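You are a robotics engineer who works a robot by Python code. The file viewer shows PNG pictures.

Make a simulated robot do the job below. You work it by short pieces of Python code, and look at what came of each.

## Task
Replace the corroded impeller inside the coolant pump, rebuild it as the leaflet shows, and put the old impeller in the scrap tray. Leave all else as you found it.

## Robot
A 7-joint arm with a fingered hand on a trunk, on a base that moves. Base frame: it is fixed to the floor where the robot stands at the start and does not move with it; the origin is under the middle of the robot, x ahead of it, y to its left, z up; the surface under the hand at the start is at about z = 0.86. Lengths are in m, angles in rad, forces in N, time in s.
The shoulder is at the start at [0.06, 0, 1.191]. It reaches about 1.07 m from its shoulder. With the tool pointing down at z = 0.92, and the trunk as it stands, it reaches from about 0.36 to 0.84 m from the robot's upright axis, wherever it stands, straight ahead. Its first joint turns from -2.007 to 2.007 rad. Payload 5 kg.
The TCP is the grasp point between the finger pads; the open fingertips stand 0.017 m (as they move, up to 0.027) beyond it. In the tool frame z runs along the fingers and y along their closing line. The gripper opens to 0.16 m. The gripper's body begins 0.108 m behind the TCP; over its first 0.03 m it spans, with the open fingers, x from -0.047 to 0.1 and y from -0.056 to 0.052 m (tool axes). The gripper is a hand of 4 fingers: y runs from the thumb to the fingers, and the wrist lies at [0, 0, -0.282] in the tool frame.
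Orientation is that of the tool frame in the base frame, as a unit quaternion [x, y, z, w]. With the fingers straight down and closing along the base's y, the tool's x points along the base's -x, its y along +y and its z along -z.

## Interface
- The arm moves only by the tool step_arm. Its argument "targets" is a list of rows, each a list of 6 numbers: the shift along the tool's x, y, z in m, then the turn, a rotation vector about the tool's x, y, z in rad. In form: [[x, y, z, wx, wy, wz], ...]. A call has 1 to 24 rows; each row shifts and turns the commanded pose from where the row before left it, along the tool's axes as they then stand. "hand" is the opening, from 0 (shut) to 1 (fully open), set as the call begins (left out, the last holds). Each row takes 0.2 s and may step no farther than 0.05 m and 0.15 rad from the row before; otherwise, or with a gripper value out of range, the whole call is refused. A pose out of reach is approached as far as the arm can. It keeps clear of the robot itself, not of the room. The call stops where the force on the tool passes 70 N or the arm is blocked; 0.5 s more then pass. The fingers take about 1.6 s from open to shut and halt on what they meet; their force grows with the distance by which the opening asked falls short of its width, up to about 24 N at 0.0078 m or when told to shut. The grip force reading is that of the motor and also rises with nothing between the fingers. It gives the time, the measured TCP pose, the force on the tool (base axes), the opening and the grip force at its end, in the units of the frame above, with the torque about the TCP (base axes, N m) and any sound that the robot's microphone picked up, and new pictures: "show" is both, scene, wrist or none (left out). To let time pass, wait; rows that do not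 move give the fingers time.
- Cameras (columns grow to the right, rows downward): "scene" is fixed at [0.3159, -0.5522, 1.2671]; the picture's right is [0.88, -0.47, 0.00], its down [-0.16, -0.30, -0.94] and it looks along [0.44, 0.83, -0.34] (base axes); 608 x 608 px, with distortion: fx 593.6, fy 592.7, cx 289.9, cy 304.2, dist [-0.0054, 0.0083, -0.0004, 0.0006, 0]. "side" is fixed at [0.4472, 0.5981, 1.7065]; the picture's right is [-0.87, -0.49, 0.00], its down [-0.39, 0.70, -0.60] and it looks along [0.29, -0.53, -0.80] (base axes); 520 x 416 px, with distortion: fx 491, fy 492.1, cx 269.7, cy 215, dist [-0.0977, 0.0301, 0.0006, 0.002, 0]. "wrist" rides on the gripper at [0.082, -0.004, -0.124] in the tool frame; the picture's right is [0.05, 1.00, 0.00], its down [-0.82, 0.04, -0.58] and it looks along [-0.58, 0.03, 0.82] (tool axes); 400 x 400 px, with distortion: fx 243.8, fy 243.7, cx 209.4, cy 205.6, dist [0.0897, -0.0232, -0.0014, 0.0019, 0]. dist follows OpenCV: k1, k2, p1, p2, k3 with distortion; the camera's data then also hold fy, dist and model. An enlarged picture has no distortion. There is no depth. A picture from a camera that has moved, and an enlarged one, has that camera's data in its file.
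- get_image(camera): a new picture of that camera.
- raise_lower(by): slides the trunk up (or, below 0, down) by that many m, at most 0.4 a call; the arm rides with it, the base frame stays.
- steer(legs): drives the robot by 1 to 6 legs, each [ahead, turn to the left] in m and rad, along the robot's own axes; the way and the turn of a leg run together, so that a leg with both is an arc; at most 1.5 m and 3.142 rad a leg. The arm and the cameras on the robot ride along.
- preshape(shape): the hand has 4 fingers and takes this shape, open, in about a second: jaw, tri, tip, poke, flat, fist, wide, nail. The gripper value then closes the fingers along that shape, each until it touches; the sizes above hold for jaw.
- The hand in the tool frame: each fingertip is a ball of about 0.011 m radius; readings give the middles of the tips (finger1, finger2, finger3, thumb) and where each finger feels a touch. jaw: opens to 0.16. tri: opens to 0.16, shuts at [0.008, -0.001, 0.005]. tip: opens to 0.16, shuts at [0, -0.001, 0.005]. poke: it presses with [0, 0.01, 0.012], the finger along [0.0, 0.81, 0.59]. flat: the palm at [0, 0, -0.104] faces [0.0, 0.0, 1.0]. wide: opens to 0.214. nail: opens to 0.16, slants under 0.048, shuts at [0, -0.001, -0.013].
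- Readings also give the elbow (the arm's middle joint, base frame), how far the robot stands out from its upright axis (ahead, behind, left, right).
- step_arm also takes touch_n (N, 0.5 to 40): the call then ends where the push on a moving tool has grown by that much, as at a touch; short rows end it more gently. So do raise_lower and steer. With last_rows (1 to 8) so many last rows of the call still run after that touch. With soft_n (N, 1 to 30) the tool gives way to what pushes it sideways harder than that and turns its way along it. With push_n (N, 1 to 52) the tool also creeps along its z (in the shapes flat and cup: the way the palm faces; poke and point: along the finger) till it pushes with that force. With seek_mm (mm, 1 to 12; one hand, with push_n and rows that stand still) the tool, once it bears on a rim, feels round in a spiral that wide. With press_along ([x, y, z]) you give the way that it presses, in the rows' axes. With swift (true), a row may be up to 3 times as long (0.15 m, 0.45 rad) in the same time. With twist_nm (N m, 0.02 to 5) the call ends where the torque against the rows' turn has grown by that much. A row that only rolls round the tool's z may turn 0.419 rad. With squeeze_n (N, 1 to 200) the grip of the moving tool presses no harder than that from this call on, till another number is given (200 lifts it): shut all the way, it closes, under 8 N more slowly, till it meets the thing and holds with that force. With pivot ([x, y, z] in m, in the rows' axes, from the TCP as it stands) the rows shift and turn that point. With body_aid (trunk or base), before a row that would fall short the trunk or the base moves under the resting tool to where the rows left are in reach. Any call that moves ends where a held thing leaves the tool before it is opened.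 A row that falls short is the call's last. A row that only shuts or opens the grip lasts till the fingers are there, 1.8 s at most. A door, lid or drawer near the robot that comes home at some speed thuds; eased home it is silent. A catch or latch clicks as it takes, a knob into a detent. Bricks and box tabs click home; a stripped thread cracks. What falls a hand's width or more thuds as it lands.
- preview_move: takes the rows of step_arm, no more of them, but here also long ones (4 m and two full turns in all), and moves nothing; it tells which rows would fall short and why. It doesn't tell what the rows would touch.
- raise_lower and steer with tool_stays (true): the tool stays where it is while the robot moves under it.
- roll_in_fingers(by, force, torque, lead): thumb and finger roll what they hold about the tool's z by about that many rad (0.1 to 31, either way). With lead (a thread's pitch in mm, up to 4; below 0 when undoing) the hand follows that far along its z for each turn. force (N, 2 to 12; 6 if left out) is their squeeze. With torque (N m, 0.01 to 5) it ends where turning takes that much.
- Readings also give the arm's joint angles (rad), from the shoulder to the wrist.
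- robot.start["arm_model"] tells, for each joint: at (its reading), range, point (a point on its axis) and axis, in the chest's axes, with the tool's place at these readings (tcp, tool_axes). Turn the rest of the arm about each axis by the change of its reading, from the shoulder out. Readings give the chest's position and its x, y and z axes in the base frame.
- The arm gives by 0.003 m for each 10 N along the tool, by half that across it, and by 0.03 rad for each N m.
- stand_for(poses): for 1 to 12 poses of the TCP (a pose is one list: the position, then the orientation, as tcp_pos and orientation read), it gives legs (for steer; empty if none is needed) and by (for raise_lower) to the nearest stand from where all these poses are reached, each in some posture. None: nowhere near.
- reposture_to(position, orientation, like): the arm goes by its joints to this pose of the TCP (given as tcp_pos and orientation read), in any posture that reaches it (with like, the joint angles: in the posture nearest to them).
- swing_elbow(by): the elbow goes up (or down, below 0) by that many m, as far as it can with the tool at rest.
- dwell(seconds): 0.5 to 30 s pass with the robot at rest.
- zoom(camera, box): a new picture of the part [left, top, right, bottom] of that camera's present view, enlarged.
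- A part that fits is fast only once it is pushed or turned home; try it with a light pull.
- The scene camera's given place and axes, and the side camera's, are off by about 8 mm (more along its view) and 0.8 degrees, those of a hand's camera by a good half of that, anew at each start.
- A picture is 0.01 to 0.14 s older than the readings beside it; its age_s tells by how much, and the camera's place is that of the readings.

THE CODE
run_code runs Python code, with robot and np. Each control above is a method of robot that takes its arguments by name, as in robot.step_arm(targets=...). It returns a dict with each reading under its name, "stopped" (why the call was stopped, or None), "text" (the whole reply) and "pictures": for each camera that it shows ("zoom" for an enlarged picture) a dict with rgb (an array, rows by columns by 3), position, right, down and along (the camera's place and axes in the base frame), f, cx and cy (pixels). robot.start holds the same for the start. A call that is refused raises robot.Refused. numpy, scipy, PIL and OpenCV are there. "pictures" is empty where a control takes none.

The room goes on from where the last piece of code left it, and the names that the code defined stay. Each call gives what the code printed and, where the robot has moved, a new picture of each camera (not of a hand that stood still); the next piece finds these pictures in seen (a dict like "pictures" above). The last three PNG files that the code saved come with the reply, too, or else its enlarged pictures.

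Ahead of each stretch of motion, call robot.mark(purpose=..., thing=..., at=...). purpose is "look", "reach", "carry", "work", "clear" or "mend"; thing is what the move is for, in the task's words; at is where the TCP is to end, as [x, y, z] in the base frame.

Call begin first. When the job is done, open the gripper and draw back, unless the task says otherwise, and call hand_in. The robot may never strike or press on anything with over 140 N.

Request:
begin()

```text
The code runs in /workdir/runs/start0.
clock: 0.0
tcp_pos: [0.5961, -0.1715, 1.1417]
orientation: [0.0, 1.0, -0.001, 0.001]
ft_force: [0.0, 0.3, -1.2]
moment: [-0.04, -0.03, -0.01]
finger_gap: 0.1598
finger_force: 0.0
shape: jaw
fingertips: [[0.0303, 0.0898, 0.0074], [0.0003, 0.0907, 0.0066], [-0.0299, 0.0897, 0.0074], [-0.0005, -0.0919, 0.0043]]
joint angles: [0.841, 0.475, 0.723, 1.566, -0.745, 1.452, -2.051]
elbow: [0.2183, -0.1347, 1.5223]
trunk travel left (down, up): [-0.8, 0.19]
robot x, y, heading: [-0.0004, 0.0042, 0.001]
stands out: [0.658, 0.302, 0.345, 0.345]
chest position: [0.0009, 0.0003, 1.1918]
chest axes: [[1.0, 0.0, -0.0001], [0.0, 1.0, 0.0], [0.0001, 0.0, 1.0]]
at 0 s; pictures: scene, wrist, side
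```

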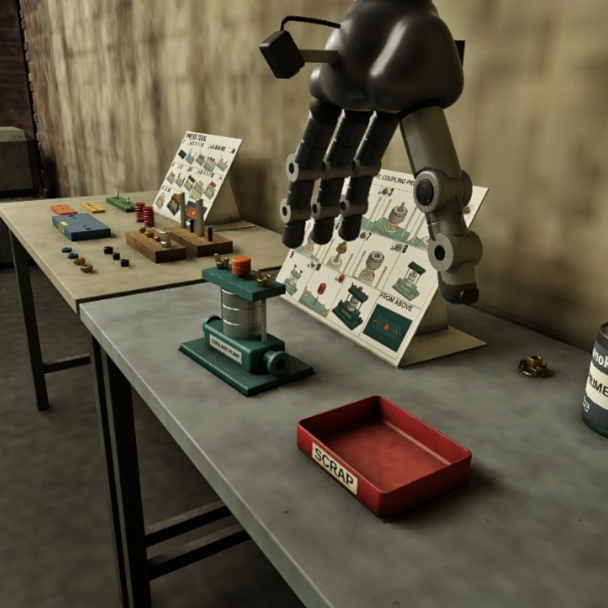

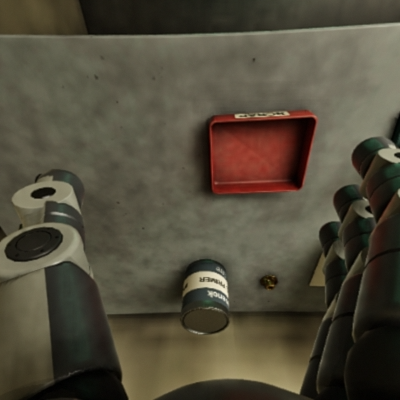

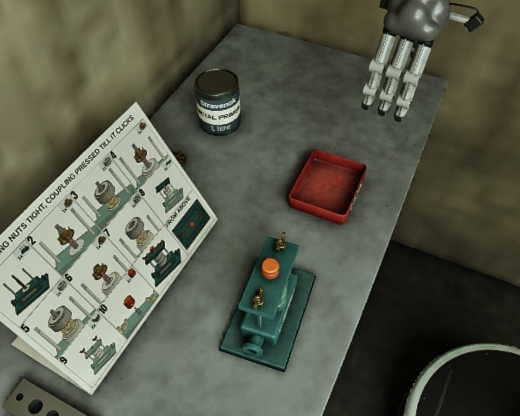

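```python
from PIL import Image
import numpy as np
print(robot.start.keys())
print(robot.start['arm_model'])
for k,v in robot.start['pictures'].items():
    print(k,{a:b for a,b in v.items() if a!='rgb'})
def Z(cam,box,name):
    r=robot.zoom(camera=cam,box=box)
    p=r['pictures']['zoom']
    Image.fromarray(p['rgb']).save(name+'.png')
    print(name,p['rgb'].shape,{a:b for a,b in p.items() if a!='rgb'})
    return p
z1=Z('side',[0,90,230,400],'z1')
z2=Z('scene',[170,240,330,400],'z2')
z3=Z('scene',[270,160,500,380],'z3')
```

```text
dict_keys(['stopped', 'text', 'clock', 'tcp_pos', 'orientation', 'ft_force', 'moment', 'finger_gap', 'finger_force', 'shape', 'fingertips', 'joint angles', 'elbow', 'trunk travel left (down, up)', 'robot x, y, heading', 'stands out', 'chest position', 'chest axes', 'pictures', 'arm_model'])
{'at': [0.84107, 0.47456, 0.72169, 1.56608, -0.74491, 1.45194, -2.05024], 'range': [[-1.95477, 1.95477], [-0.31416, 2.70526], [-2.56563, 2.56563], [0.03491, 2.56563], [-2.86234, 2.86234], [-2.86234, 2.86234], [-3.00197, 3.00197]], 'point': [[0.0599, 0.0, -0.0999], [0.0599, 0.0, 0.0001], [0.0953, -0.0395, 0.1033], [0.2149, -0.134, 0.3306], [0.3449, -0.1549, 0.3233], [0.5959, -0.1706, 0.2327], [0.5959, -0.1706, 0.1627]], 'axis': [[0.0001, 0.0, -1.0], [0.7454, 0.6667, 0.0], [0.3046, -0.3406, 0.8895], [0.1677, 0.9385, 0.3019], [0.939, -0.0588, -0.3388], [0.4002, 0.7678, -0.5004], [0.0004, -0.0004, -1.0]], 'slides': [False, False, False, False, False, False, False], 'tcp': [0.596, -0.1707, -0.049], 'tool_axes': [[-1.0, 0.0009, -0.0004], [0.0009, 1.0, -0.0004], [0.0004, -0.0004, -1.0]]}
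scene {'position': array([ 0.3159, -0.5522,  1.2671]), 'right': array([ 0.8846, -0.4664,  0.    ]), 'down': array([-0.159 , -0.3016, -0.9401]), 'along': array([ 0.4385,  0.8316, -0.3409]), 'f': 593.6, 'cx': 289.9, 'cy': 304.2, 'fy': 592.7, 'dist': array([-0.0054,  0.0083, -0.0004,  0.0006,  0.    ]), 'model': 'radial', 'age_s': 0.104}
wrist {'position': array([ 0.5141, -0.175 ,  1.2668]), 'right': array([-5.100e-02,  9.987e-01, -8.000e-04]), 'down': array([0.8157, 0.0421, 0.577 ]), 'along': array([ 0.5763,  0.0288, -0.8167]), 'f': 243.8, 'cx': 209.4, 'cy': 205.6, 'fy': 243.7, 'dist': array([ 0.0897, -0.0232, -0.0014,  0.0019,  0.    ]), 'model': 'radial', 'age_s': 0.101}
side {'position': array([0.4472, 0.5981, 1.7065]), 'right': array([-0.8733, -0.4872,  0.    ]), 'down': array([-0.3881,  0.6956, -0.6046]), 'along': array([ 0.2946, -0.528 , -0.7965]), 'f': 491.0, 'cx': 269.7, 'cy': 215.0, 'fy': 492.1, 'dist': array([-0.0977,  0.0301,  0.0006,  0.002 ,  0.    ]), 'model': 'radial', 'age_s': 0.099}
z1 (417, 520, 3) {'position': array([0.4472, 0.5981, 1.7065]), 'right': array([-0.8733, -0.4872,  0.    ]), 'down': array([-0.3881,  0.6956, -0.6046]), 'along': array([ 0.2946, -0.528 , -0.7965]), 'f': 636.2, 'cx': 368.9, 'cy': 167.8, 'age_s': 0.099}
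z2 (608, 608, 3) {'position': array([ 0.3159, -0.5522,  1.2671]), 'right': array([ 0.8846, -0.4664,  0.    ]), 'down': array([-0.159 , -0.3016, -0.9401]), 'along': array([ 0.4385,  0.8316, -0.3409]), 'f': 2251.0, 'cx': 455.4, 'cy': 243.9, 'age_s': 0.104}
z3 (608, 608, 3) {'position': array([ 0.3159, -0.5522,  1.2671]), 'right': array([ 0.8846, -0.4664,  0.    ]), 'down': array([-0.159 , -0.3016, -0.9401]), 'along': array([ 0.4385,  0.8316, -0.3409]), 'f': 1568.8, 'cx': 52.6, 'cy': 394.4, 'age_s': 0.104}
at 0 s; pictures: z1.png, z2.png, z3.png
```

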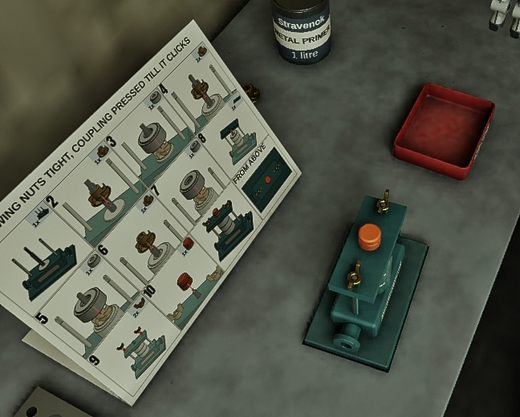

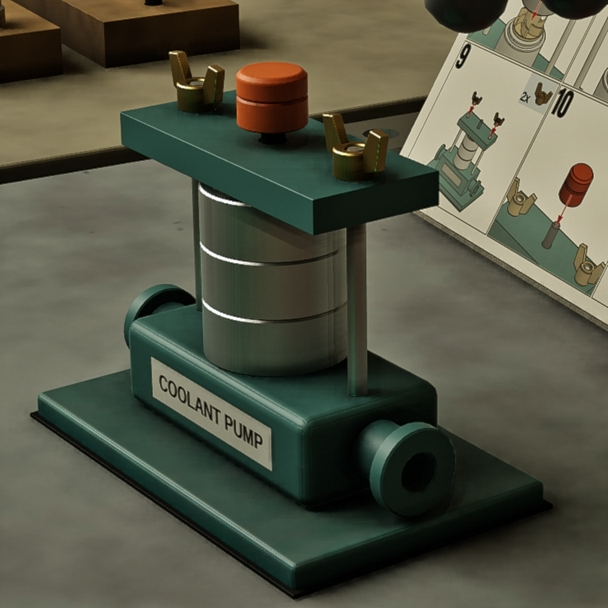

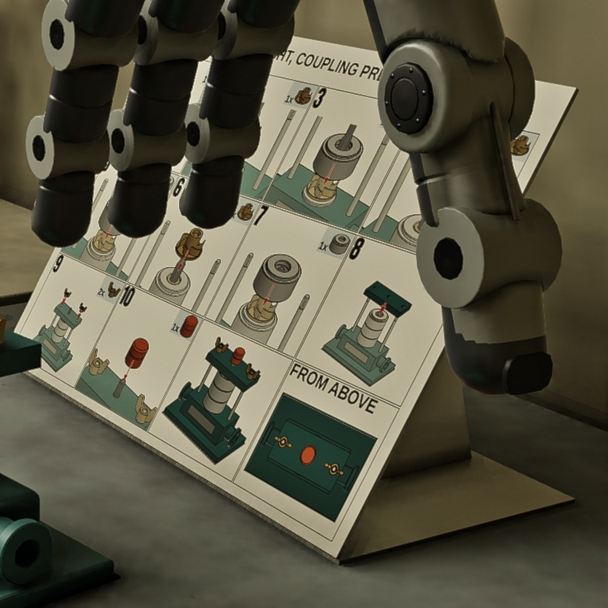

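```python
z1=Z('side',[0,190,110,300],'z1')
z2=Z('side',[70,110,180,220],'z2')
z3=Z('side',[20,270,140,400],'z3')
```

```text
z1 (417, 520, 3) {'position': array([0.4472, 0.5981, 1.7065]), 'right': array([-0.8733, -0.4872,  0.    ]), 'down': array([-0.3881,  0.6956, -0.6046]), 'along': array([ 0.2946, -0.528 , -0.7965]), 'f': 1805.6, 'cx': 1047.1, 'cy': 94.9, 'age_s': 0.099}
z2 (417, 520, 3) {'position': array([0.4472, 0.5981, 1.7065]), 'right': array([-0.8733, -0.4872,  0.    ]), 'down': array([-0.3881,  0.6956, -0.6046]), 'along': array([ 0.2946, -0.528 , -0.7965]), 'f': 1825.3, 'cx': 807.4, 'cy': 398.6, 'age_s': 0.099}
z3 (417, 520, 3) {'position': array([0.4472, 0.5981, 1.7065]), 'right': array([-0.8733, -0.4872,  0.    ]), 'down': array([-0.3881,  0.6956, -0.6046]), 'along': array([ 0.2946, -0.528 , -0.7965]), 'f': 1501.9, 'cx': 858.0, 'cy': -169.5, 'age_s': 0.099}
at 0 s; pictures: z1.png, z2.png, z3.png
```

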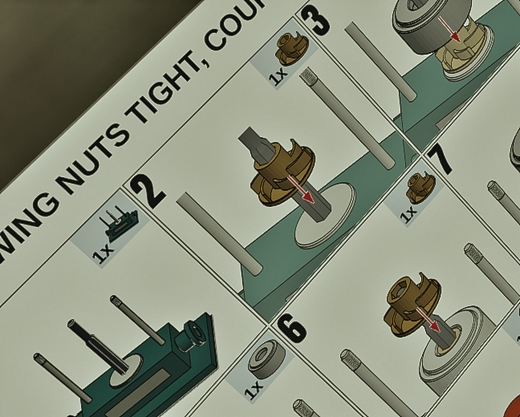

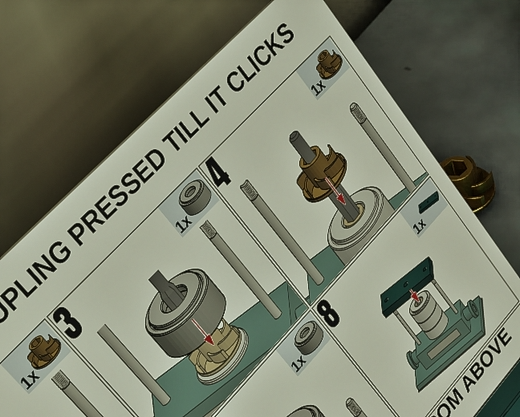

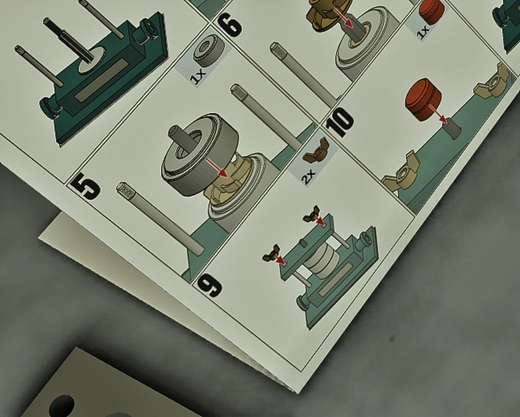

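```python
import cv2
def ray(p,u,v):
    if 'dist' in p and p.get('dist') is not None:
        K=np.array([[p['f'],0,p['cx']],[0,p.get('fy',p['f']),p['cy']],[0,0,1]])
        x,y=cv2.undistortPoints(np.array([[[u,v]]],float),K,np.array(p['dist']))[0,0]
    else:
        x=(u-p['cx'])/p['f'];y=(v-p['cy'])/p['f']
    d=p['along']+x*p['right']+y*p['down']
    return np.array(p['position']),d/np.linalg.norm(d)
def onz(p,u,v,z):
    o,d=ray(p,u,v);return o+d*(z-o[2])/d[2]
def proj(p,X):
    X=np.array(X,float);q=X-p['position']
    x=q@p['right']/(q@p['along']);y=q@p['down']/(q@p['along'])
    if 'dist' in p and p.get('dist') is not None:
        k1,k2,p1,p2,k3=p['dist'];r2=x*x+y*y
        xx=x*(1+k1*r2+k2*r2*r2)+2*p1*x*y+p2*(r2+2*x*x)
        yy=y*(1+k1*r2+k2*r2*r2)+p1*(r2+2*y*y)+2*p2*x*y
        x,y=xx,yy
    return np.array([p['cx']+p['f']*x,p['cy']+p.get('fy',p['f'])*y])
def tri(*obs):
    A=np.zeros((3,3));b=np.zeros(3);R=[]
    for p,u,v in obs:
        o,d=ray(p,u,v);M=np.eye(3)-np.outer(d,d);A+=M;b+=M@o;R.append((o,M))
    X=np.linalg.solve(A,b)
    return X,[round(float(np.linalg.norm(M@(X-o))),4) for o,M in R]
s1=Z('scene',[195,245,295,345],'z1')
d1=Z('side',[225,225,325,320],'z2')
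s2=Z('scene',[495,325,575,405],'z3')
```

```text
z1 (608, 608, 3) {'position': array([ 0.3159, -0.5522,  1.2671]), 'right': array([ 0.8846, -0.4664,  0.    ]), 'down': array([-0.159 , -0.3016, -0.9401]), 'along': array([ 0.4385,  0.8316, -0.3409]), 'f': 3601.6, 'cx': 576.5, 'cy': 359.6, 'age_s': 0.104}
z2 (417, 520, 3) {'position': array([0.4472, 0.5981, 1.7065]), 'right': array([-0.8733, -0.4872,  0.    ]), 'down': array([-0.3881,  0.6956, -0.6046]), 'along': array([ 0.2946, -0.528 , -0.7965]), 'f': 2150.3, 'cx': 236.8, 'cy': -44.0, 'age_s': 0.099}
z3 (608, 608, 3) {'position': array([ 0.3159, -0.5522,  1.2671]), 'right': array([ 0.8846, -0.4664,  0.    ]), 'down': array([-0.159 , -0.3016, -0.9401]), 'along': array([ 0.4385,  0.8316, -0.3409]), 'f': 4502.1, 'cx': -1554.9, 'cy': -158.5, 'age_s': 0.104}
at 0 s; pictures: z1.png, z2.png, z3.png
```

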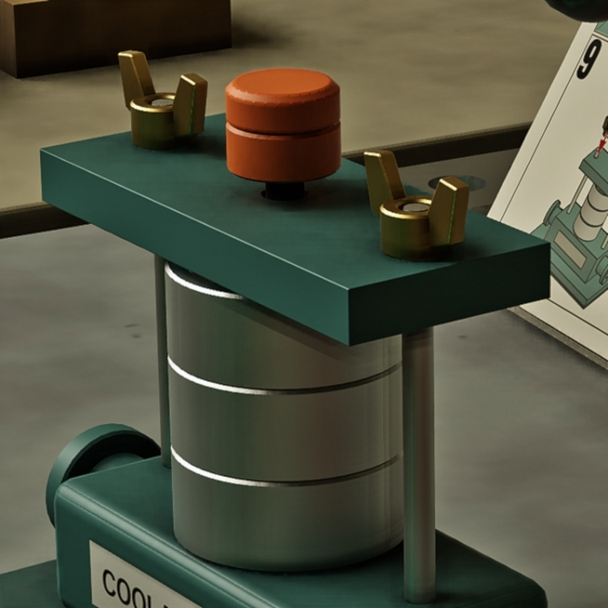

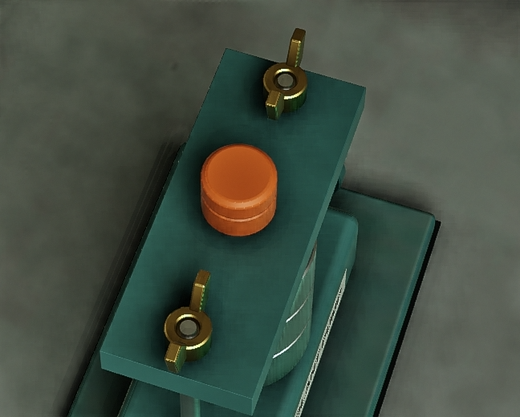

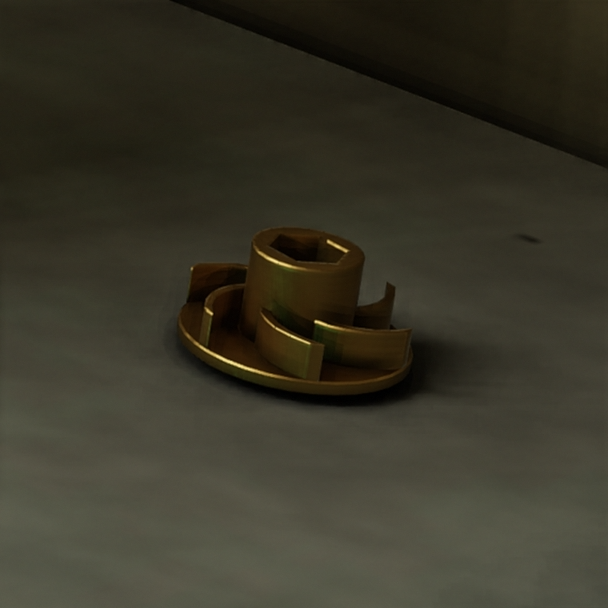

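```python
np.set_printoptions(precision=4,suppress=True)
F={'c_near':((349,289),(366,88)),'c_right':((550,242),(226,48)),'c_left':((40,149),(252,400)),
'coup':((283,83),(239,171)),'nutA':((415,207),(286,80)),'nutB':((161,101),(188,327)),
'wA1':((377,152),(275,98)),'wA2':((455,180),(299,34)),'wB1':((131,53),(174,352)),'wB2':((193,77),(203,278))}
for k,(a,b) in F.items():
    print(k,*tri((s1,*a),(d1,*b)))
s3=Z('scene',[170,300,330,420],'z1')
d3=Z('side',[205,240,345,380],'z2')
d4=Z('side',[270,135,385,235],'z3')
```

```text
c_near [0.6328 0.1622 1.0011] [0.0009, 0.0009]
c_right [0.6902 0.1723 1.0009] [0.0007, 0.0007]
c_left [0.608  0.3008 1.0013] [0.0013, 0.0013]
coup [0.6492 0.2354 1.0298] [0.0007, 0.0007]
nutA [0.6587 0.1807 1.0118] [0.0007, 0.0007]
nutB [0.6387 0.2919 1.0124] [0.0009, 0.0009]
wA1 [0.6558 0.1958 1.0216] [0.001, 0.001]
wA2 [0.6616 0.1654 1.0221] [0.001, 0.001]
wB1 [0.6361 0.3067 1.0218] [0.0014, 0.0014]
wB2 [0.6414 0.2765 1.0221] [0.0012, 0.0012]
z1 (608, 608, 3) {'position': array([ 0.3159, -0.5522,  1.2671]), 'right': array([ 0.8846, -0.4664,  0.    ]), 'down': array([-0.159 , -0.3016, -0.9401]), 'along': array([ 0.4385,  0.8316, -0.3409]), 'f': 2254.6, 'cx': 455.7, 'cy': 91.3, 'age_s': 0.104}
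z2 (417, 520, 3) {'position': array([0.4472, 0.5981, 1.7065]), 'right': array([-0.8733, -0.4872,  0.    ]), 'down': array([-0.3881,  0.6956, -0.6046]), 'along': array([ 0.2946, -0.528 , -0.7965]), 'f': 1446.0, 'cx': 244.7, 'cy': -73.6, 'age_s': 0.099}
z3 (417, 520, 3) {'position': array([0.4472, 0.5981, 1.7065]), 'right': array([-0.8733, -0.4872,  0.    ]), 'down': array([-0.3881,  0.6956, -0.6046]), 'along': array([ 0.2946, -0.528 , -0.7965]), 'f': 2039.3, 'cx': 18.4, 'cy': 334.0, 'age_s': 0.099}
at 0 s; pictures: z1.png, z2.png, z3.png
```

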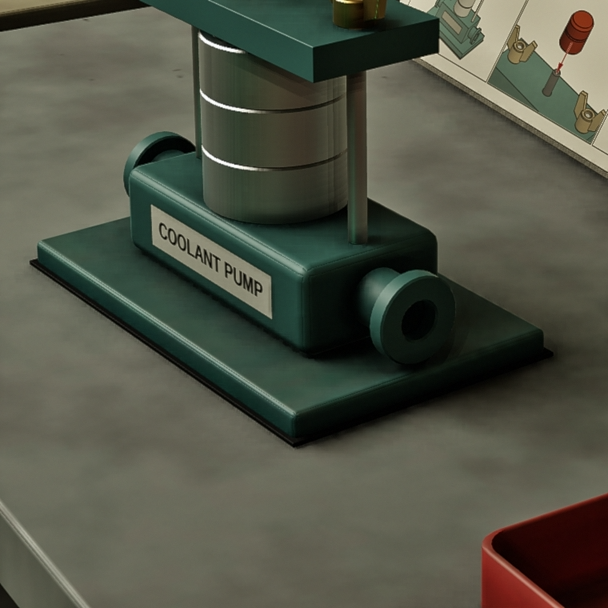

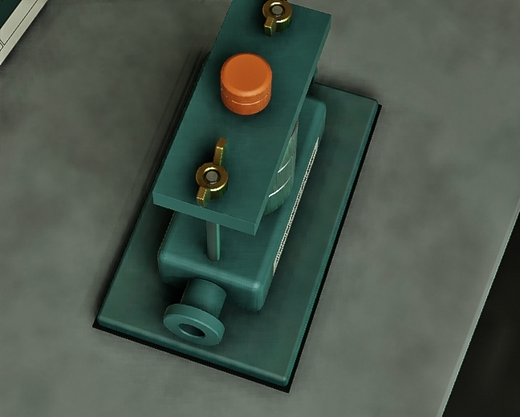

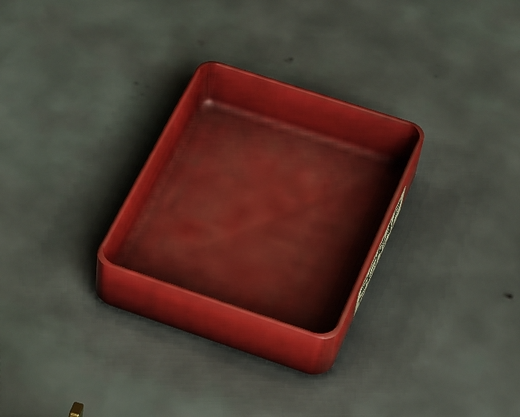

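```python
print(tri((s3,298,446),(d3,382,104)), tri((s3,29,262),(d3,289,392)))
S=robot.start['pictures']['scene'];D=robot.start['pictures']['side'];W0=robot.start['pictures']['wrist']
for n,uv in dict(t1=(297,421),t2=(378,395),t3=(472,453),t4=(386,493)).items():
    print(n,onz(S,*uv,0.89))
print('spare',onz(s2,307,248,0.878),onz(s2,297,340,0.862))
d5=Z('side',[160,135,205,175],'z1')
w1=Z('wrist',[240,255,300,315],'z2')
s4=Z('scene',[280,380,490,530],'z3')
```

```text
(array([0.6066, 0.124 , 0.8623]), [0.0004, 0.0004]) (array([0.5692, 0.3267, 0.8633]), [0.0005, 0.0005])
t1 [ 0.6152 -0.0029  0.89  ]
t2 [0.74   0.0047 0.89  ]
t3 [ 0.7537 -0.1518  0.89  ]
t4 [ 0.6285 -0.1637  0.89  ]
spare [1.0378 0.0066 0.878 ] [ 1.0303 -0.0002  0.862 ]
z1 (417, 520, 3) {'position': array([0.4472, 0.5981, 1.7065]), 'right': array([-0.8733, -0.4872,  0.    ]), 'down': array([-0.3881,  0.6956, -0.6046]), 'along': array([ 0.2946, -0.528 , -0.7965]), 'f': 5056.3, 'cx': 1164.6, 'cy': 829.0, 'age_s': 0.099}
z2 (400, 400, 3) {'position': array([ 0.5141, -0.175 ,  1.2668]), 'right': array([-0.051 ,  0.9987, -0.0008]), 'down': array([0.8157, 0.0421, 0.577 ]), 'along': array([ 0.5763,  0.0288, -0.8167]), 'f': 1649.4, 'cx': -202.8, 'cy': -329.0, 'age_s': 0.101}
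z3 (608, 608, 3) {'position': array([ 0.3159, -0.5522,  1.2671]), 'right': array([ 0.8846, -0.4664,  0.    ]), 'down': array([-0.159 , -0.3016, -0.9401]), 'along': array([ 0.4385,  0.8316, -0.3409]), 'f': 1717.8, 'cx': 28.6, 'cy': -133.5, 'age_s': 0.104}
at 0 s; pictures: z1.png, z2.png, z3.png
```

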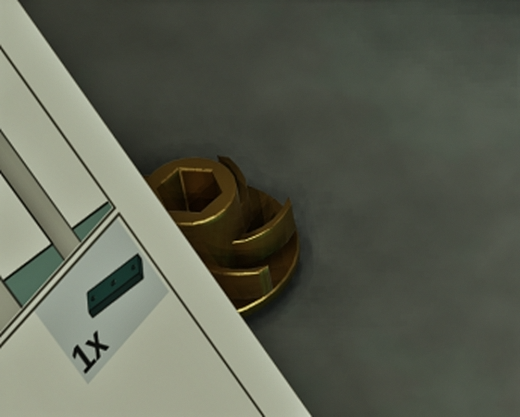

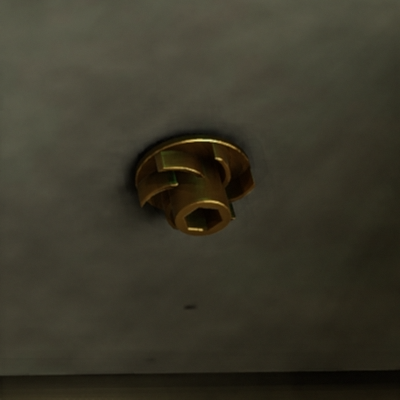

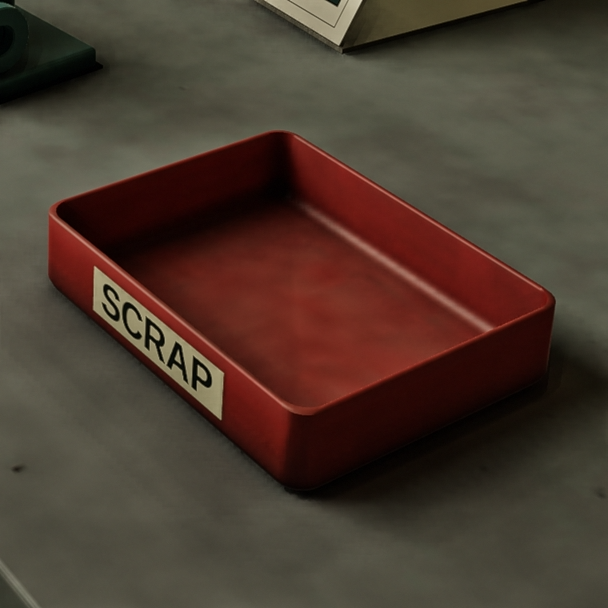

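```python
print(tri((s2,307,248),(d5,190,189),(w1,203,219)))
print(tri((s2,307,248),(d5,190,189)))
print(tri((s2,307,248),(w1,203,219)))
from scipy.spatial.transform import Rotation as Ro
st=robot.start
R=Ro.from_quat(st['orientation']).as_matrix()
tips=np.array(st['tcp_pos'])+np.array(st['fingertips'])@R.T
for t in tips: print(t,proj(S,t),proj(D,t),proj(W0,t))
s5=Z('scene',[270,170,490,320],'z1')
d6=Z('side',[345,50,445,130],'z2')
for nm,p in (('z1',s5),('z2',d6)):
    im=p['rgb'].copy()
    for t in tips:
        uv=proj(p,t);r=p['f']*0.011/np.linalg.norm(t-p['position'])
        cv2.circle(im,tuple(int(round(x)) for x in uv),int(r),(255,0,0),1)
    Image.fromarray(im).save(nm+'.png')
```

```text
(array([1.0314, 0.002 , 0.8817]), [0.0005, 0.0022, 0.0023])
(array([1.0322, 0.0013, 0.8822]), [0.0011, 0.0011])
(array([1.0329, 0.0037, 0.8795]), [0.0011, 0.0011])
[ 0.5658 -0.0817  1.1341] [291.6869 242.8161] [400.0266 115.9477] [372.6216 150.6454]
[ 0.5958 -0.0808  1.1349] [319.3395 238.1126] [383.8555 110.1778] [352.923 196.767]
[ 0.626  -0.0818  1.1342] [346.8811 235.6297] [368.0784 104.5766] [333.8618 232.0721]
[ 0.5966 -0.2634  1.1376] [455.4771 289.6698] [416.453  55.969] [ 55.6282 187.1878]
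z1 (608, 608, 3) {'position': array([ 0.3159, -0.5522,  1.2671]), 'right': array([ 0.8846, -0.4664,  0.    ]), 'down': array([-0.159 , -0.3016, -0.9401]), 'along': array([ 0.4385,  0.8316, -0.3409]), 'f': 1640.2, 'cx': 55.0, 'cy': 467.7, 'age_s': 0.104}
z2 (417, 520, 3) {'position': array([0.4472, 0.5981, 1.7065]), 'right': array([-0.8733, -0.4872,  0.    ]), 'down': array([-0.3881,  0.6956, -0.6046]), 'along': array([ 0.2946, -0.528 , -0.7965]), 'f': 2466.6, 'cx': -379.3, 'cy': 845.5, 'age_s': 0.099}
at 0 s; pictures: z1.png, z2.png
```

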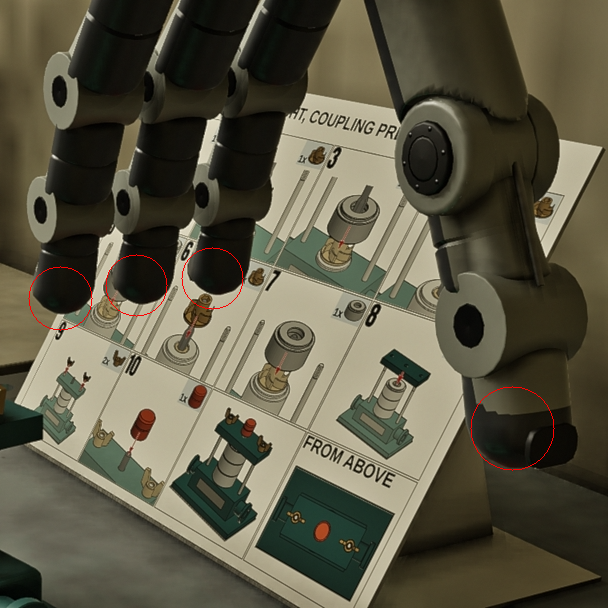

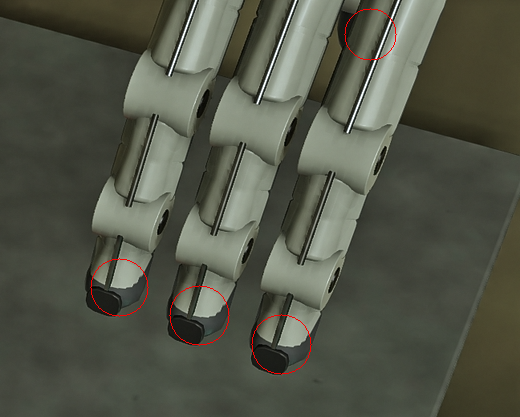

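```python
for n,(p,uv) in dict(e1=(S,(80,305)),e2=(S,(200,450)),e3=(S,(325,600)),e4=(D,(447,80)),e5=(D,(325,414)),e6=(D,(238,24)),e7=(D,(160,120)),
  lf1=(S,(398,366)),lf2=(S,(487,343)),lf3=(D,(94,394)),lf4=(D,(217,221)),lf5=(D,(12,344)),tin=(S,(583,415)),tin2=(D,(220,124)),tinW=(W0,(204,275)),
  wall=(W0,(250,313)),fr=(W0,(200,32)),blk=(D,(24,378)),blk2=(D,(88,412))).items():
    print(n,onz(p,*uv,0.861))
print('leaf top',tri((S,489,188),(D,136,102)))
print('tin top',tri((D,217,81),(W0,205,320)))
def quat_yaw(a):
    # tool z down, tool y at angle a (rad) from base +x
    y=np.array([np.cos(a),np.sin(a),0]);z=np.array([0,0,-1.]);x=np.cross(y,z)
    return Ro.from_matrix(np.c_[x,y,z]).as_quat()
A0=np.radians(10.2)
poses=[[0.649,0.235,1.02,*quat_yaw(A0)],[0.649,0.235,0.92,*quat_yaw(A0)],[0.649,0.235,1.10,*quat_yaw(A0)],[1.031,0.002,0.88,*quat_yaw(A0)],[1.031,0.002,0.95,*quat_yaw(A0)],[0.685,-0.08,0.89,*quat_yaw(A0)]]
r=robot.stand_for(poses=[[float(x) for x in p] for p in poses]);print(r['text'])
s6=Z('scene',[0,280,330,608],'z1')
```

```text
e1 [0.4644 0.6301 0.861 ]
e2 [0.5041 0.0353 0.861 ]
e3 [ 0.5219 -0.2249  0.861 ]
e4 [ 0.558  -0.6166  0.861 ]
e5 [0.476  0.3571 0.861 ]
e6 [ 1.2126 -0.5688  0.861 ]
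e7 [ 1.1542 -0.0917  0.861 ]
lf1 [0.8553 0.1095 0.861 ]
lf2 [1.0442 0.1107 0.861 ]
lf3 [0.8368 0.5243 0.861 ]
lf4 [0.8508 0.1068 0.861 ]
lf5 [1.0322 0.5326 0.861 ]
tin [ 0.9803 -0.1241  0.861 ]
tin2 [ 1.0103 -0.1529  0.861 ]
tinW [ 1.0162 -0.1635  0.861 ]
wall [ 1.1739 -0.0246  0.861 ]
fr [ 0.5206 -0.1877  0.861 ]
blk [0.9652 0.5675 0.861 ]
blk2 [0.8257 0.5533 0.861 ]
leaf top (array([1.0022, 0.106 , 1.1263]), [0.0006, 0.0006])
tin top (array([ 1.0115, -0.1609,  0.984 ]), [0.0038, 0.0038])
legs: [[0.3, 0.0]]
by: 0.0
z1 (608, 608, 3) {'position': array([ 0.3159, -0.5522,  1.2671]), 'right': array([ 0.8846, -0.4664,  0.    ]), 'down': array([-0.159 , -0.3016, -0.9401]), 'along': array([ 0.4385,  0.8316, -0.3409]), 'f': 1091.7, 'cx': 534.2, 'cy': 45.9, 'age_s': 0.104}
at 0 s; pictures: scene, wrist, side, z1.png
```

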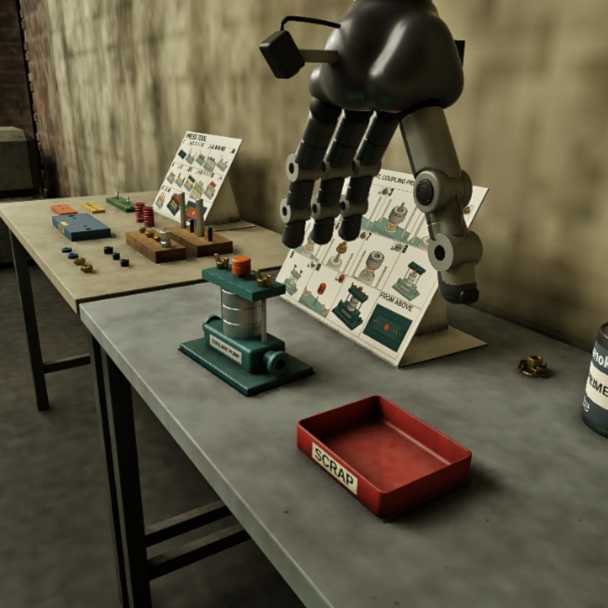

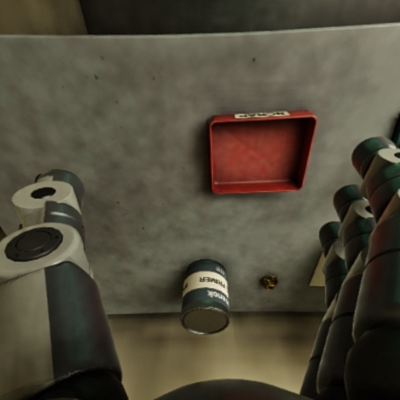

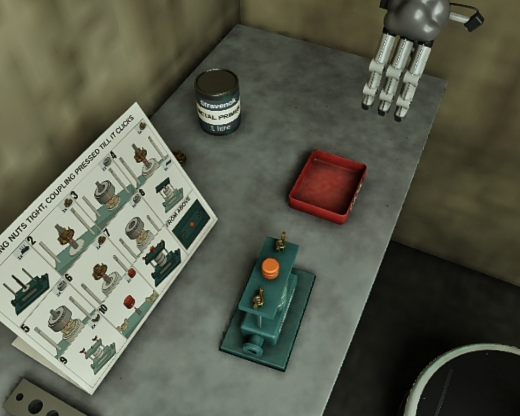

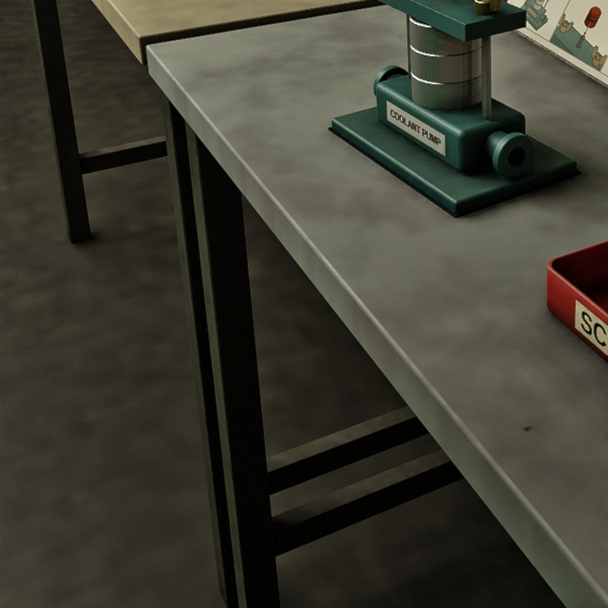

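```python
def circ(im,p,c,r,col=(0,255,0)):
    t=np.linspace(0,2*np.pi,60)
    P=np.array([proj(p,[c[0]+r*np.cos(a),c[1]+r*np.sin(a),c[2]]) for a in t])
    cv2.polylines(im,[np.round(P*16).astype(np.int32)],True,col,1,cv2.LINE_AA,4)
def fitcirc(p,pts,z=None,xy=None):
    # circle on horizontal plane z: returns centre, radius
    P=np.array([onz(p,u,v,z)[:2] for u,v in pts])
    A=np.c_[2*P,np.ones(len(P))];b=(P**2).sum(1)
    s=np.linalg.lstsq(A,b,rcond=None)[0]
    return s[:2],np.sqrt(s[2]+s[0]**2+s[1]**2)
def zat(p,u,v,xy):
    o,d=ray(p,u,v);t=((np.array(xy)-o[:2])@d[:2])/(d[:2]@d[:2]);return o+t*d
def zfront(p,u,v,xy,r):
    o,d=ray(p,u,v);n=np.linalg.norm(d[:2]);t=((np.array(xy)-o[:2])@d[:2])/n**2-r/n;return o+t*d
C=np.array([0.649,0.236])
for v in (571,480,388): print('ring',zfront(s1,287,v,C,0.029))
for v in (183,135,100): print('coup',zfront(s1,284,v,C,0.014))
im=s1['rgb'].copy()
for z in (0.917,0.941,0.965,0.989): circ(im,s1,[*C,z],0.029)
for z in (1.008,1.028): circ(im,s1,[*C,z],0.014)
for xy in ((0.6587,0.1807),(0.6387,0.2919)):
    for z in (1.001,1.012): circ(im,s1,[*xy,z],0.0075)
Image.fromarray(im).save('z1.png')
im=s2['rgb'].copy()
sp=[1.0322,0.0013]
for z,r in ((0.882,0.0112),(0.861,0.0235),(0.864,0.0235),(0.872,0.0235)): circ(im,s2,[*sp,z],r)
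Image.fromarray(im).save('z2.png')
```

```text
ring [0.6364 0.2098 0.9126]
ring [0.637  0.2096 0.9369]
ring [0.6376 0.2093 0.9611]
coup [0.6441 0.2229 1.0087]
coup [0.6444 0.2227 1.0208]
coup [0.6446 0.2226 1.0296]
at 0 s; pictures: z1.png, z2.png
```

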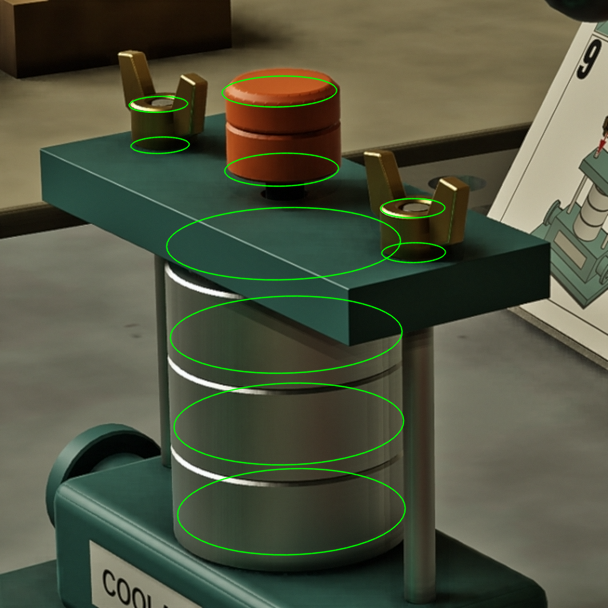

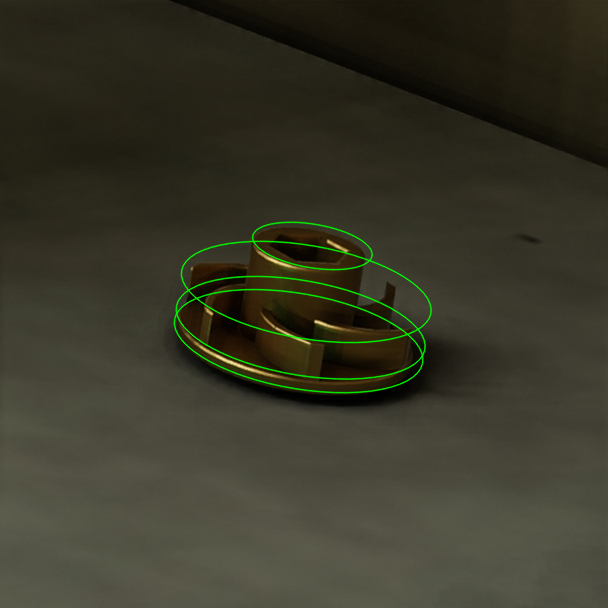

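```python
from scipy.spatial.transform import Slerp
last=robot.start
def Ryaw(a): return Ro.from_quat(quat_yaw(a))
def pose(r=None):
    r=r or last
    return np.array(r['tcp_pos']),Ro.from_quat(r['orientation'])
def yaw_of(R):
    y=R.as_matrix()[:,1];return np.arctan2(y[1],y[0])
def rep(r,extra=()):
    global last
    last=r
    p,R=pose(r)
    print('t',r['clock'],'p',p,'yaw %.1f'%np.degrees(yaw_of(R)),'z',R.as_matrix()[:,2],'F',r['ft_force'],'M',r['moment'],'gap',r['finger_gap'],'gf',r['finger_force'],'stop',r['stopped'])
    skip=('clock','tcp_pos','orientation','ft_force','moment','finger_gap','finger_force','shape','elbow','trunk','robot x','stands out','chest')
    for l in r['text'].split('\n'):
        if not l.startswith(skip): print('   ',l)
    return r
def tipsW(r=None):
    r=r or last;p,R=pose(r);return p+R.apply(np.array(r['fingertips']))
def rows_from(poses,p0,R0):
    rows=[]
    for p,R in poses:
        rows.append([*map(float,R0.inv().apply(p-p0)),*map(float,(R0.inv()*R).as_rotvec())]);p0,R0=p,R
    return rows
def plan(wps,p0,R0,vmax=0.045,wmax=0.14,rad=0.03,v0=0.012,v1=0.006,acc=0.012):
    # wps: list of (pos, Rotation or None); rounded corners, eased speed
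    P=[np.array(p0,float)]+[np.array(w[0],float) for w in wps]
    Rs=[R0]
    for w in wps: Rs.append(Rs[-1] if w[1] is None else w[1])
    n=len(P);L=[max(np.linalg.norm(P[i+1]-P[i]),1e-6) for i in range(n-1)]
    sl=Slerp(np.arange(n),Ro.concatenate(Rs))
    ts=np.linspace(0,n-1,(n-1)*200+1);pts=[]
    for t in ts:
        i=min(int(t),n-2);f=t-i;x=P[i]+(P[i+1]-P[i])*f
        for k in (i,i+1):
            if 0<k<n-1:
                r=min(rad,L[k-1]*0.5,L[k]*0.5);a=r/L[k-1];b=r/L[k]
                if k-a<=t<=k+b:
                    s=0.5*(t-(k-a))/a if t<k else 0.5+0.5*(t-k)/b
                    A=P[k]+(P[k-1]-P[k])*a;B=P[k]+(P[k+1]-P[k])*b
                    x=(1-s)**2*A+2*s*(1-s)*P[k]+s*s*B
        pts.append(x)
    pts=np.array(pts);RR=sl(ts)
    ds=np.linalg.norm(np.diff(pts,axis=0),axis=1);da=(RR[:-1].inv()*RR[1:]).magnitude()
    d=np.maximum(ds,da*vmax/wmax)+1e-9;s=np.r_[0,np.cumsum(d)]
    sm=0.5*(s[1:]+s[:-1])
    v=np.minimum(vmax,np.minimum(np.sqrt(v0**2+2*acc*sm),np.sqrt(v1**2+2*acc*(s[-1]-sm))))
    T=np.r_[0,np.cumsum(d/v)];N=max(1,int(np.ceil(T[-1])))
    tt=np.interp(np.linspace(0,T[-1],N+1)[1:],T,ts)
    return [(np.array([np.interp(t,ts,pts[:,j]) for j in range(3)]),sl(min(t,n-1))) for t in tt]
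def go(wps,hand=None,dry=False,start=None,vmax=0.045,wmax=0.14,rad=0.03,v0=0.012,v1=0.006,acc=0.012,**kw):
    p0,R0=start or pose()
    rows=rows_from(plan(wps,p0,R0,vmax,wmax,rad,v0,v1,acc),p0,R0)
    if dry:
        print(len(rows),robot.preview_move(targets=rows[:24])['text']);return
    while rows:
        k=len(rows) if len(rows)<=24 else min(24,(len(rows)+1)//2)
        a=dict(targets=rows[:k],**kw)
        if hand is not None: a['hand']=float(hand)
        r=rep(robot.step_arm(**a));rows=rows[k:]
        if r['stopped']: break
    return r
robot.mark(purpose='reach',thing='coolant pump',at=[0.826,-0.171,1.142])
r=rep(robot.steer(legs=[[0.23,0.0]]));print(r['text'])
```

```text
t 2.0 p [ 0.8273 -0.17    1.1422] yaw 89.9 z [ 0.002 -0.002 -1.   ] F [-0.2, 0.4, 0.0] M [0.02, 0.02, 0.02] gap 0.1598 gf 0.1 stop None
    fingertips: [[0.0303, 0.0898, 0.0074], [0.0003, 0.0907, 0.0066], [-0.0299, 0.0897, 0.0074], [-0.0005, -0.0919, 0.0043]]
    joint angles: [0.841, 0.475, 0.723, 1.566, -0.745, 1.452, -2.051]
clock: 2.0
tcp_pos: [0.8273, -0.17, 1.1422]
orientation: [0.001, 1.0, -0.001, 0.001]
ft_force: [-0.2, 0.4, 0.0]
moment: [0.02, 0.02, 0.02]
finger_gap: 0.1598
finger_force: 0.1
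shape: jaw
fingertips: [[0.0303, 0.0898, 0.0074], [0.0003, 0.0907, 0.0066], [-0.0299, 0.0897, 0.0074], [-0.0005, -0.0919, 0.0043]]
joint angles: [0.841, 0.475, 0.723, 1.566, -0.745, 1.452, -2.051]
elbow: [0.4455, -0.1336, 1.5206]
trunk travel left (down, up): [-0.8, 0.19]
robot x, y, heading: [0.227, 0.0037, 0.0]
stands out: [0.659, 0.302, 0.345, 0.345]
chest position: [0.2304, 0.0008, 1.191]
chest axes: [[1.0, 0.0, -0.0006], [0.0, 1.0, 0.0], [0.0006, 0.0, 1.0]]
at 2 s; pictures: scene, wrist, side
```

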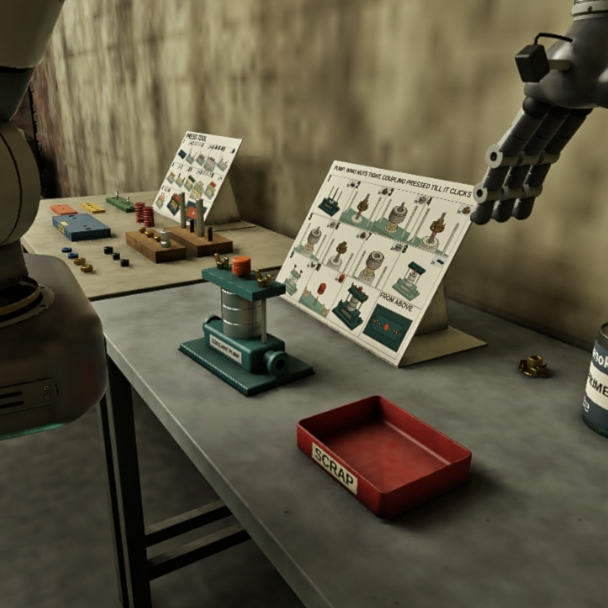

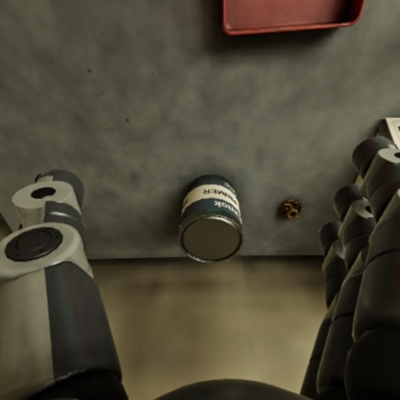

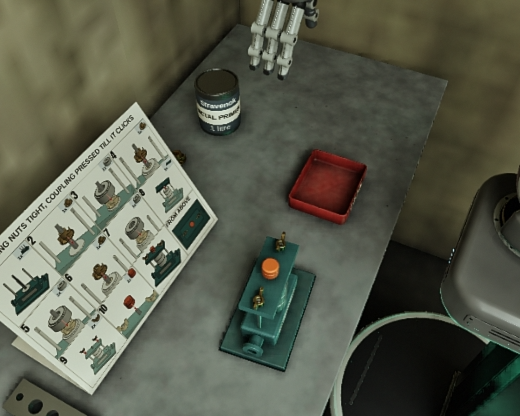

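```python
def rect_leaf(p,corners,name,W=1400,H=1000):
    M=cv2.getPerspectiveTransform(np.float32(corners),np.float32([[0,0],[W,0],[W,H],[0,H]]))
    return cv2.warpPerspective(p['rgb'],M,(W,H),flags=cv2.INTER_CUBIC),M
# stitch sharp zooms of the scene camera onto the leaflet plane
cs=[(333,160),(489,188),(398,366),(272,294)]
W,H=1500,1100
Hm=cv2.getPerspectiveTransform(np.float32([[0,0],[W,0],[W,H],[0,H]]),np.float32(cs))
out=np.zeros((H,W,3),np.uint8)
for bx in [(270,155,380,265),(380,155,490,265),(270,260,380,370),(380,260,490,370)]:
    p=robot.zoom(camera='scene',box=list(bx))['pictures']['zoom']
    k=p['f']/S['f']
    A=np.array([[k,0,p['cx']-k*S['cx']],[0,k,p['cy']-k*S['cy']],[0,0,1]])
    w=cv2.warpPerspective(p['rgb'],A@Hm,(W,H),flags=cv2.INTER_CUBIC|cv2.WARP_INVERSE_MAP)
    m=cv2.warpPerspective(np.ones((608,608),np.uint8),A@Hm,(W,H),flags=cv2.INTER_NEAREST|cv2.WARP_INVERSE_MAP)
    out[m>0]=w[m>0]
Image.fromarray(np.clip(out*1.35,0,255).astype(np.uint8)).save('z1.png')
w2=Z('wrist',[262,180,322,240],'z2')
```

```text
z2 (400, 400, 3) {'position': array([ 0.7457, -0.1753,  1.2661]), 'right': array([-0.051 ,  0.9987, -0.0008]), 'down': array([0.8161, 0.0421, 0.5764]), 'along': array([ 0.5757,  0.0288, -0.8172]), 'f': 1633.8, 'cx': -345.2, 'cy': 170.4, 'age_s': 0.114}
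at 2 s; pictures: z1.png, z2.png
```

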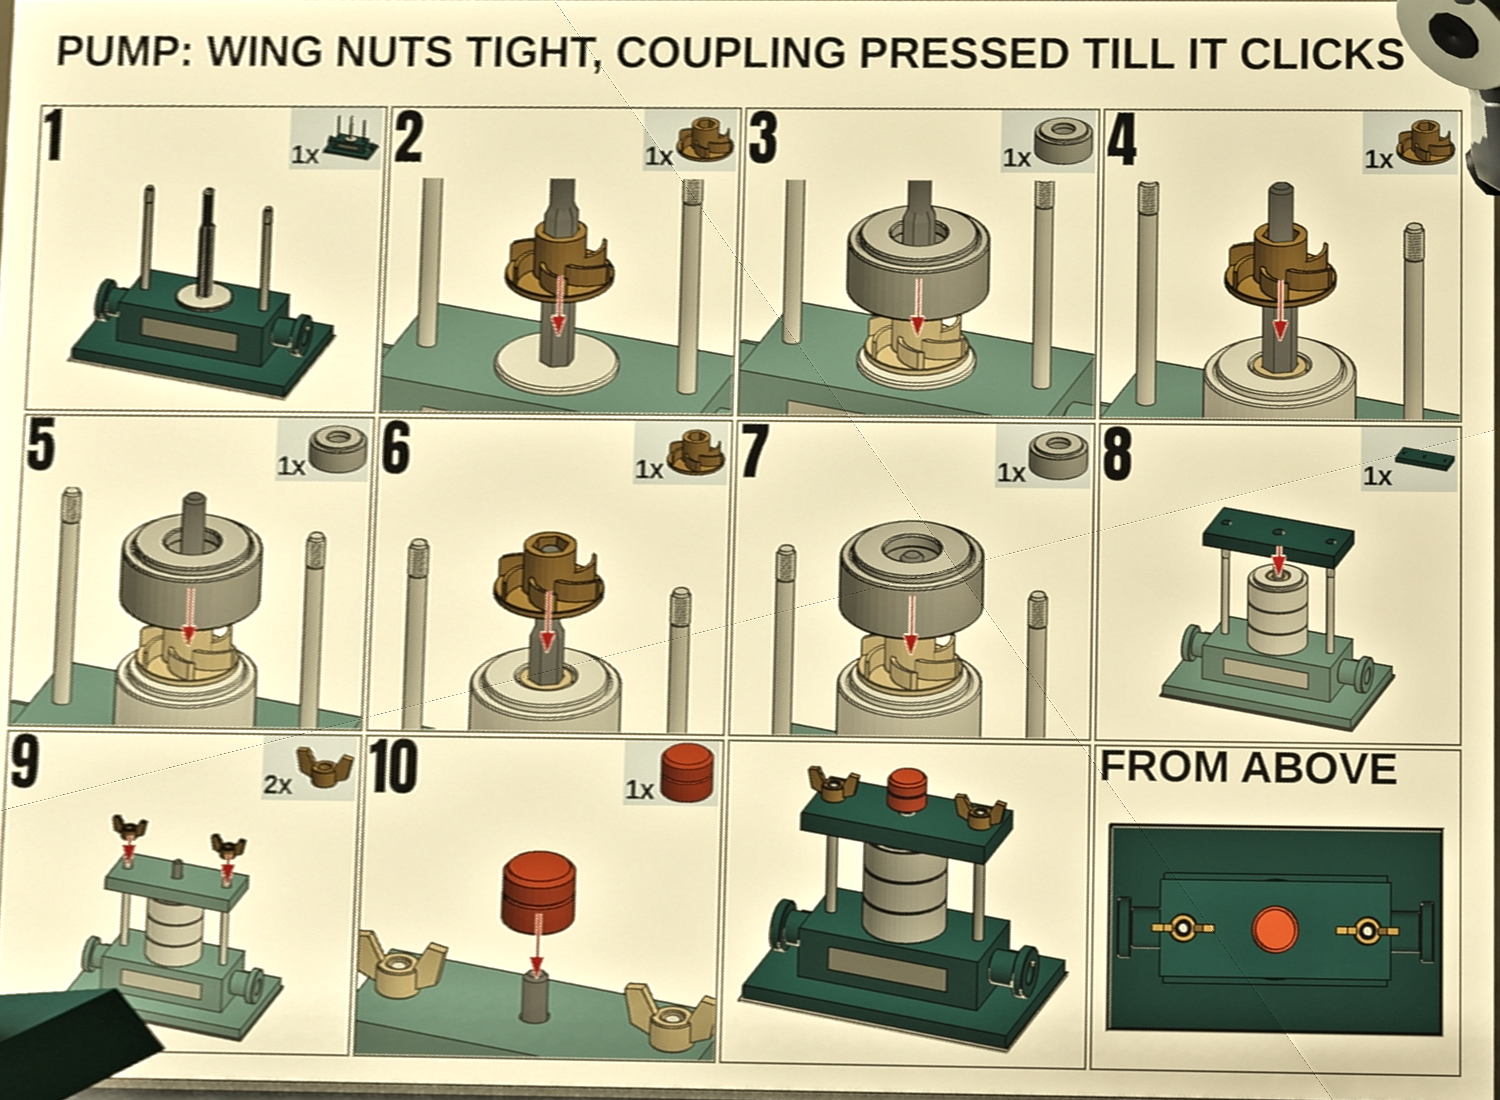

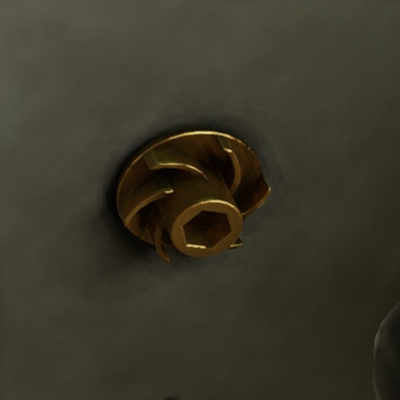

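```python
C=np.array([0.649,0.2358])
go([([0.649,0.2358,1.075],Ryaw(A0))],dry=True)
robot.mark(purpose='reach',thing='coupling',at=[0.649,0.2358,1.019])
rep(robot.preshape(shape='tip'))
r=go([([0.66,0.20,1.12],Ryaw(A0)),([*C,1.065],None)],hand=0.052/0.16,rad=0.05)
print(tipsW())
s1b=Z('scene',[180,200,310,330],'z1')
d1b=Z('side',[205,160,345,300],'z2')
wb=Z('wrist',[100,100,320,320],'z3')
```

```text
13 every row is in reach
fingertips at the last pose, as now bent (base frame): [[0.73, 0.281, 1.068], [0.736, 0.251, 1.068], [0.741, 0.222, 1.068], [0.556, 0.219, 1.072]]
t 2.9 p [ 0.8265 -0.1709  1.1423] yaw 90.0 z [ 0.002 -0.002 -1.   ] F [0.0, 0.1, 0.9] M [0.0, 0.0, -0.01] gap 0.1598 gf 0.0 stop None
    fingertips: [[0.0299, 0.1238, -0.0142], [0.0003, 0.0907, 0.0066], [-0.03, 0.1242, -0.0136], [-0.0004, -0.0936, 0.0037]]
    joint angles: [0.841, 0.475, 0.723, 1.566, -0.745, 1.452, -2.051]
t 6.1 p [0.6488 0.2336 1.0663] yaw 10.4 z [-0.0015  0.0013 -1.    ] F [-1.1, 0.5, 0.4] M [-0.03, 0.01, -0.04] gap 0.052 gf 0.1 stop None
    fingertips: [[0.03, 0.1162, -0.0074], [0.0001, 0.0363, 0.006], [-0.0308, 0.1163, -0.0071], [0.0003, -0.0394, 0.0031]]
    joint angles: [0.225, 0.234, 0.883, 2.101, -0.511, 1.059, 0.321]
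    joints allow a turn about the tool's z of: [2.793, -3.665]
[[0.7577 0.2841 1.0736]
 [0.6845 0.2403 1.0603]
 [0.7688 0.2243 1.0732]
 [0.61   0.2268 1.0633]]
z1 (608, 608, 3) {'position': array([ 0.3159, -0.5522,  1.2671]), 'right': array([ 0.8846, -0.4664,  0.    ]), 'down': array([-0.159 , -0.3016, -0.9401]), 'along': array([ 0.4385,  0.8316, -0.3409]), 'f': 2770.5, 'cx': 513.6, 'cy': 487.3, 'age_s': 0.096}
z2 (417, 520, 3) {'position': array([0.4472, 0.5981, 1.7065]), 'right': array([-0.8733, -0.4872,  0.    ]), 'down': array([-0.3881,  0.6956, -0.6046]), 'along': array([ 0.2946, -0.528 , -0.7965]), 'f': 1460.5, 'cx': 244.3, 'cy': 163.8, 'age_s': 0.091}
z3 (400, 400, 3) {'position': array([0.6289, 0.3137, 1.1917]), 'right': array([ 0.9729,  0.2312, -0.0013]), 'down': array([ 0.1898, -0.7951,  0.576 ]), 'along': array([ 0.1321, -0.5606, -0.8174]), 'f': 450.5, 'cx': 199.3, 'cy': 191.8, 'age_s': 0.093}
at 6 s; pictures: scene, wrist, side, z1.png, z2.png, z3.png
```

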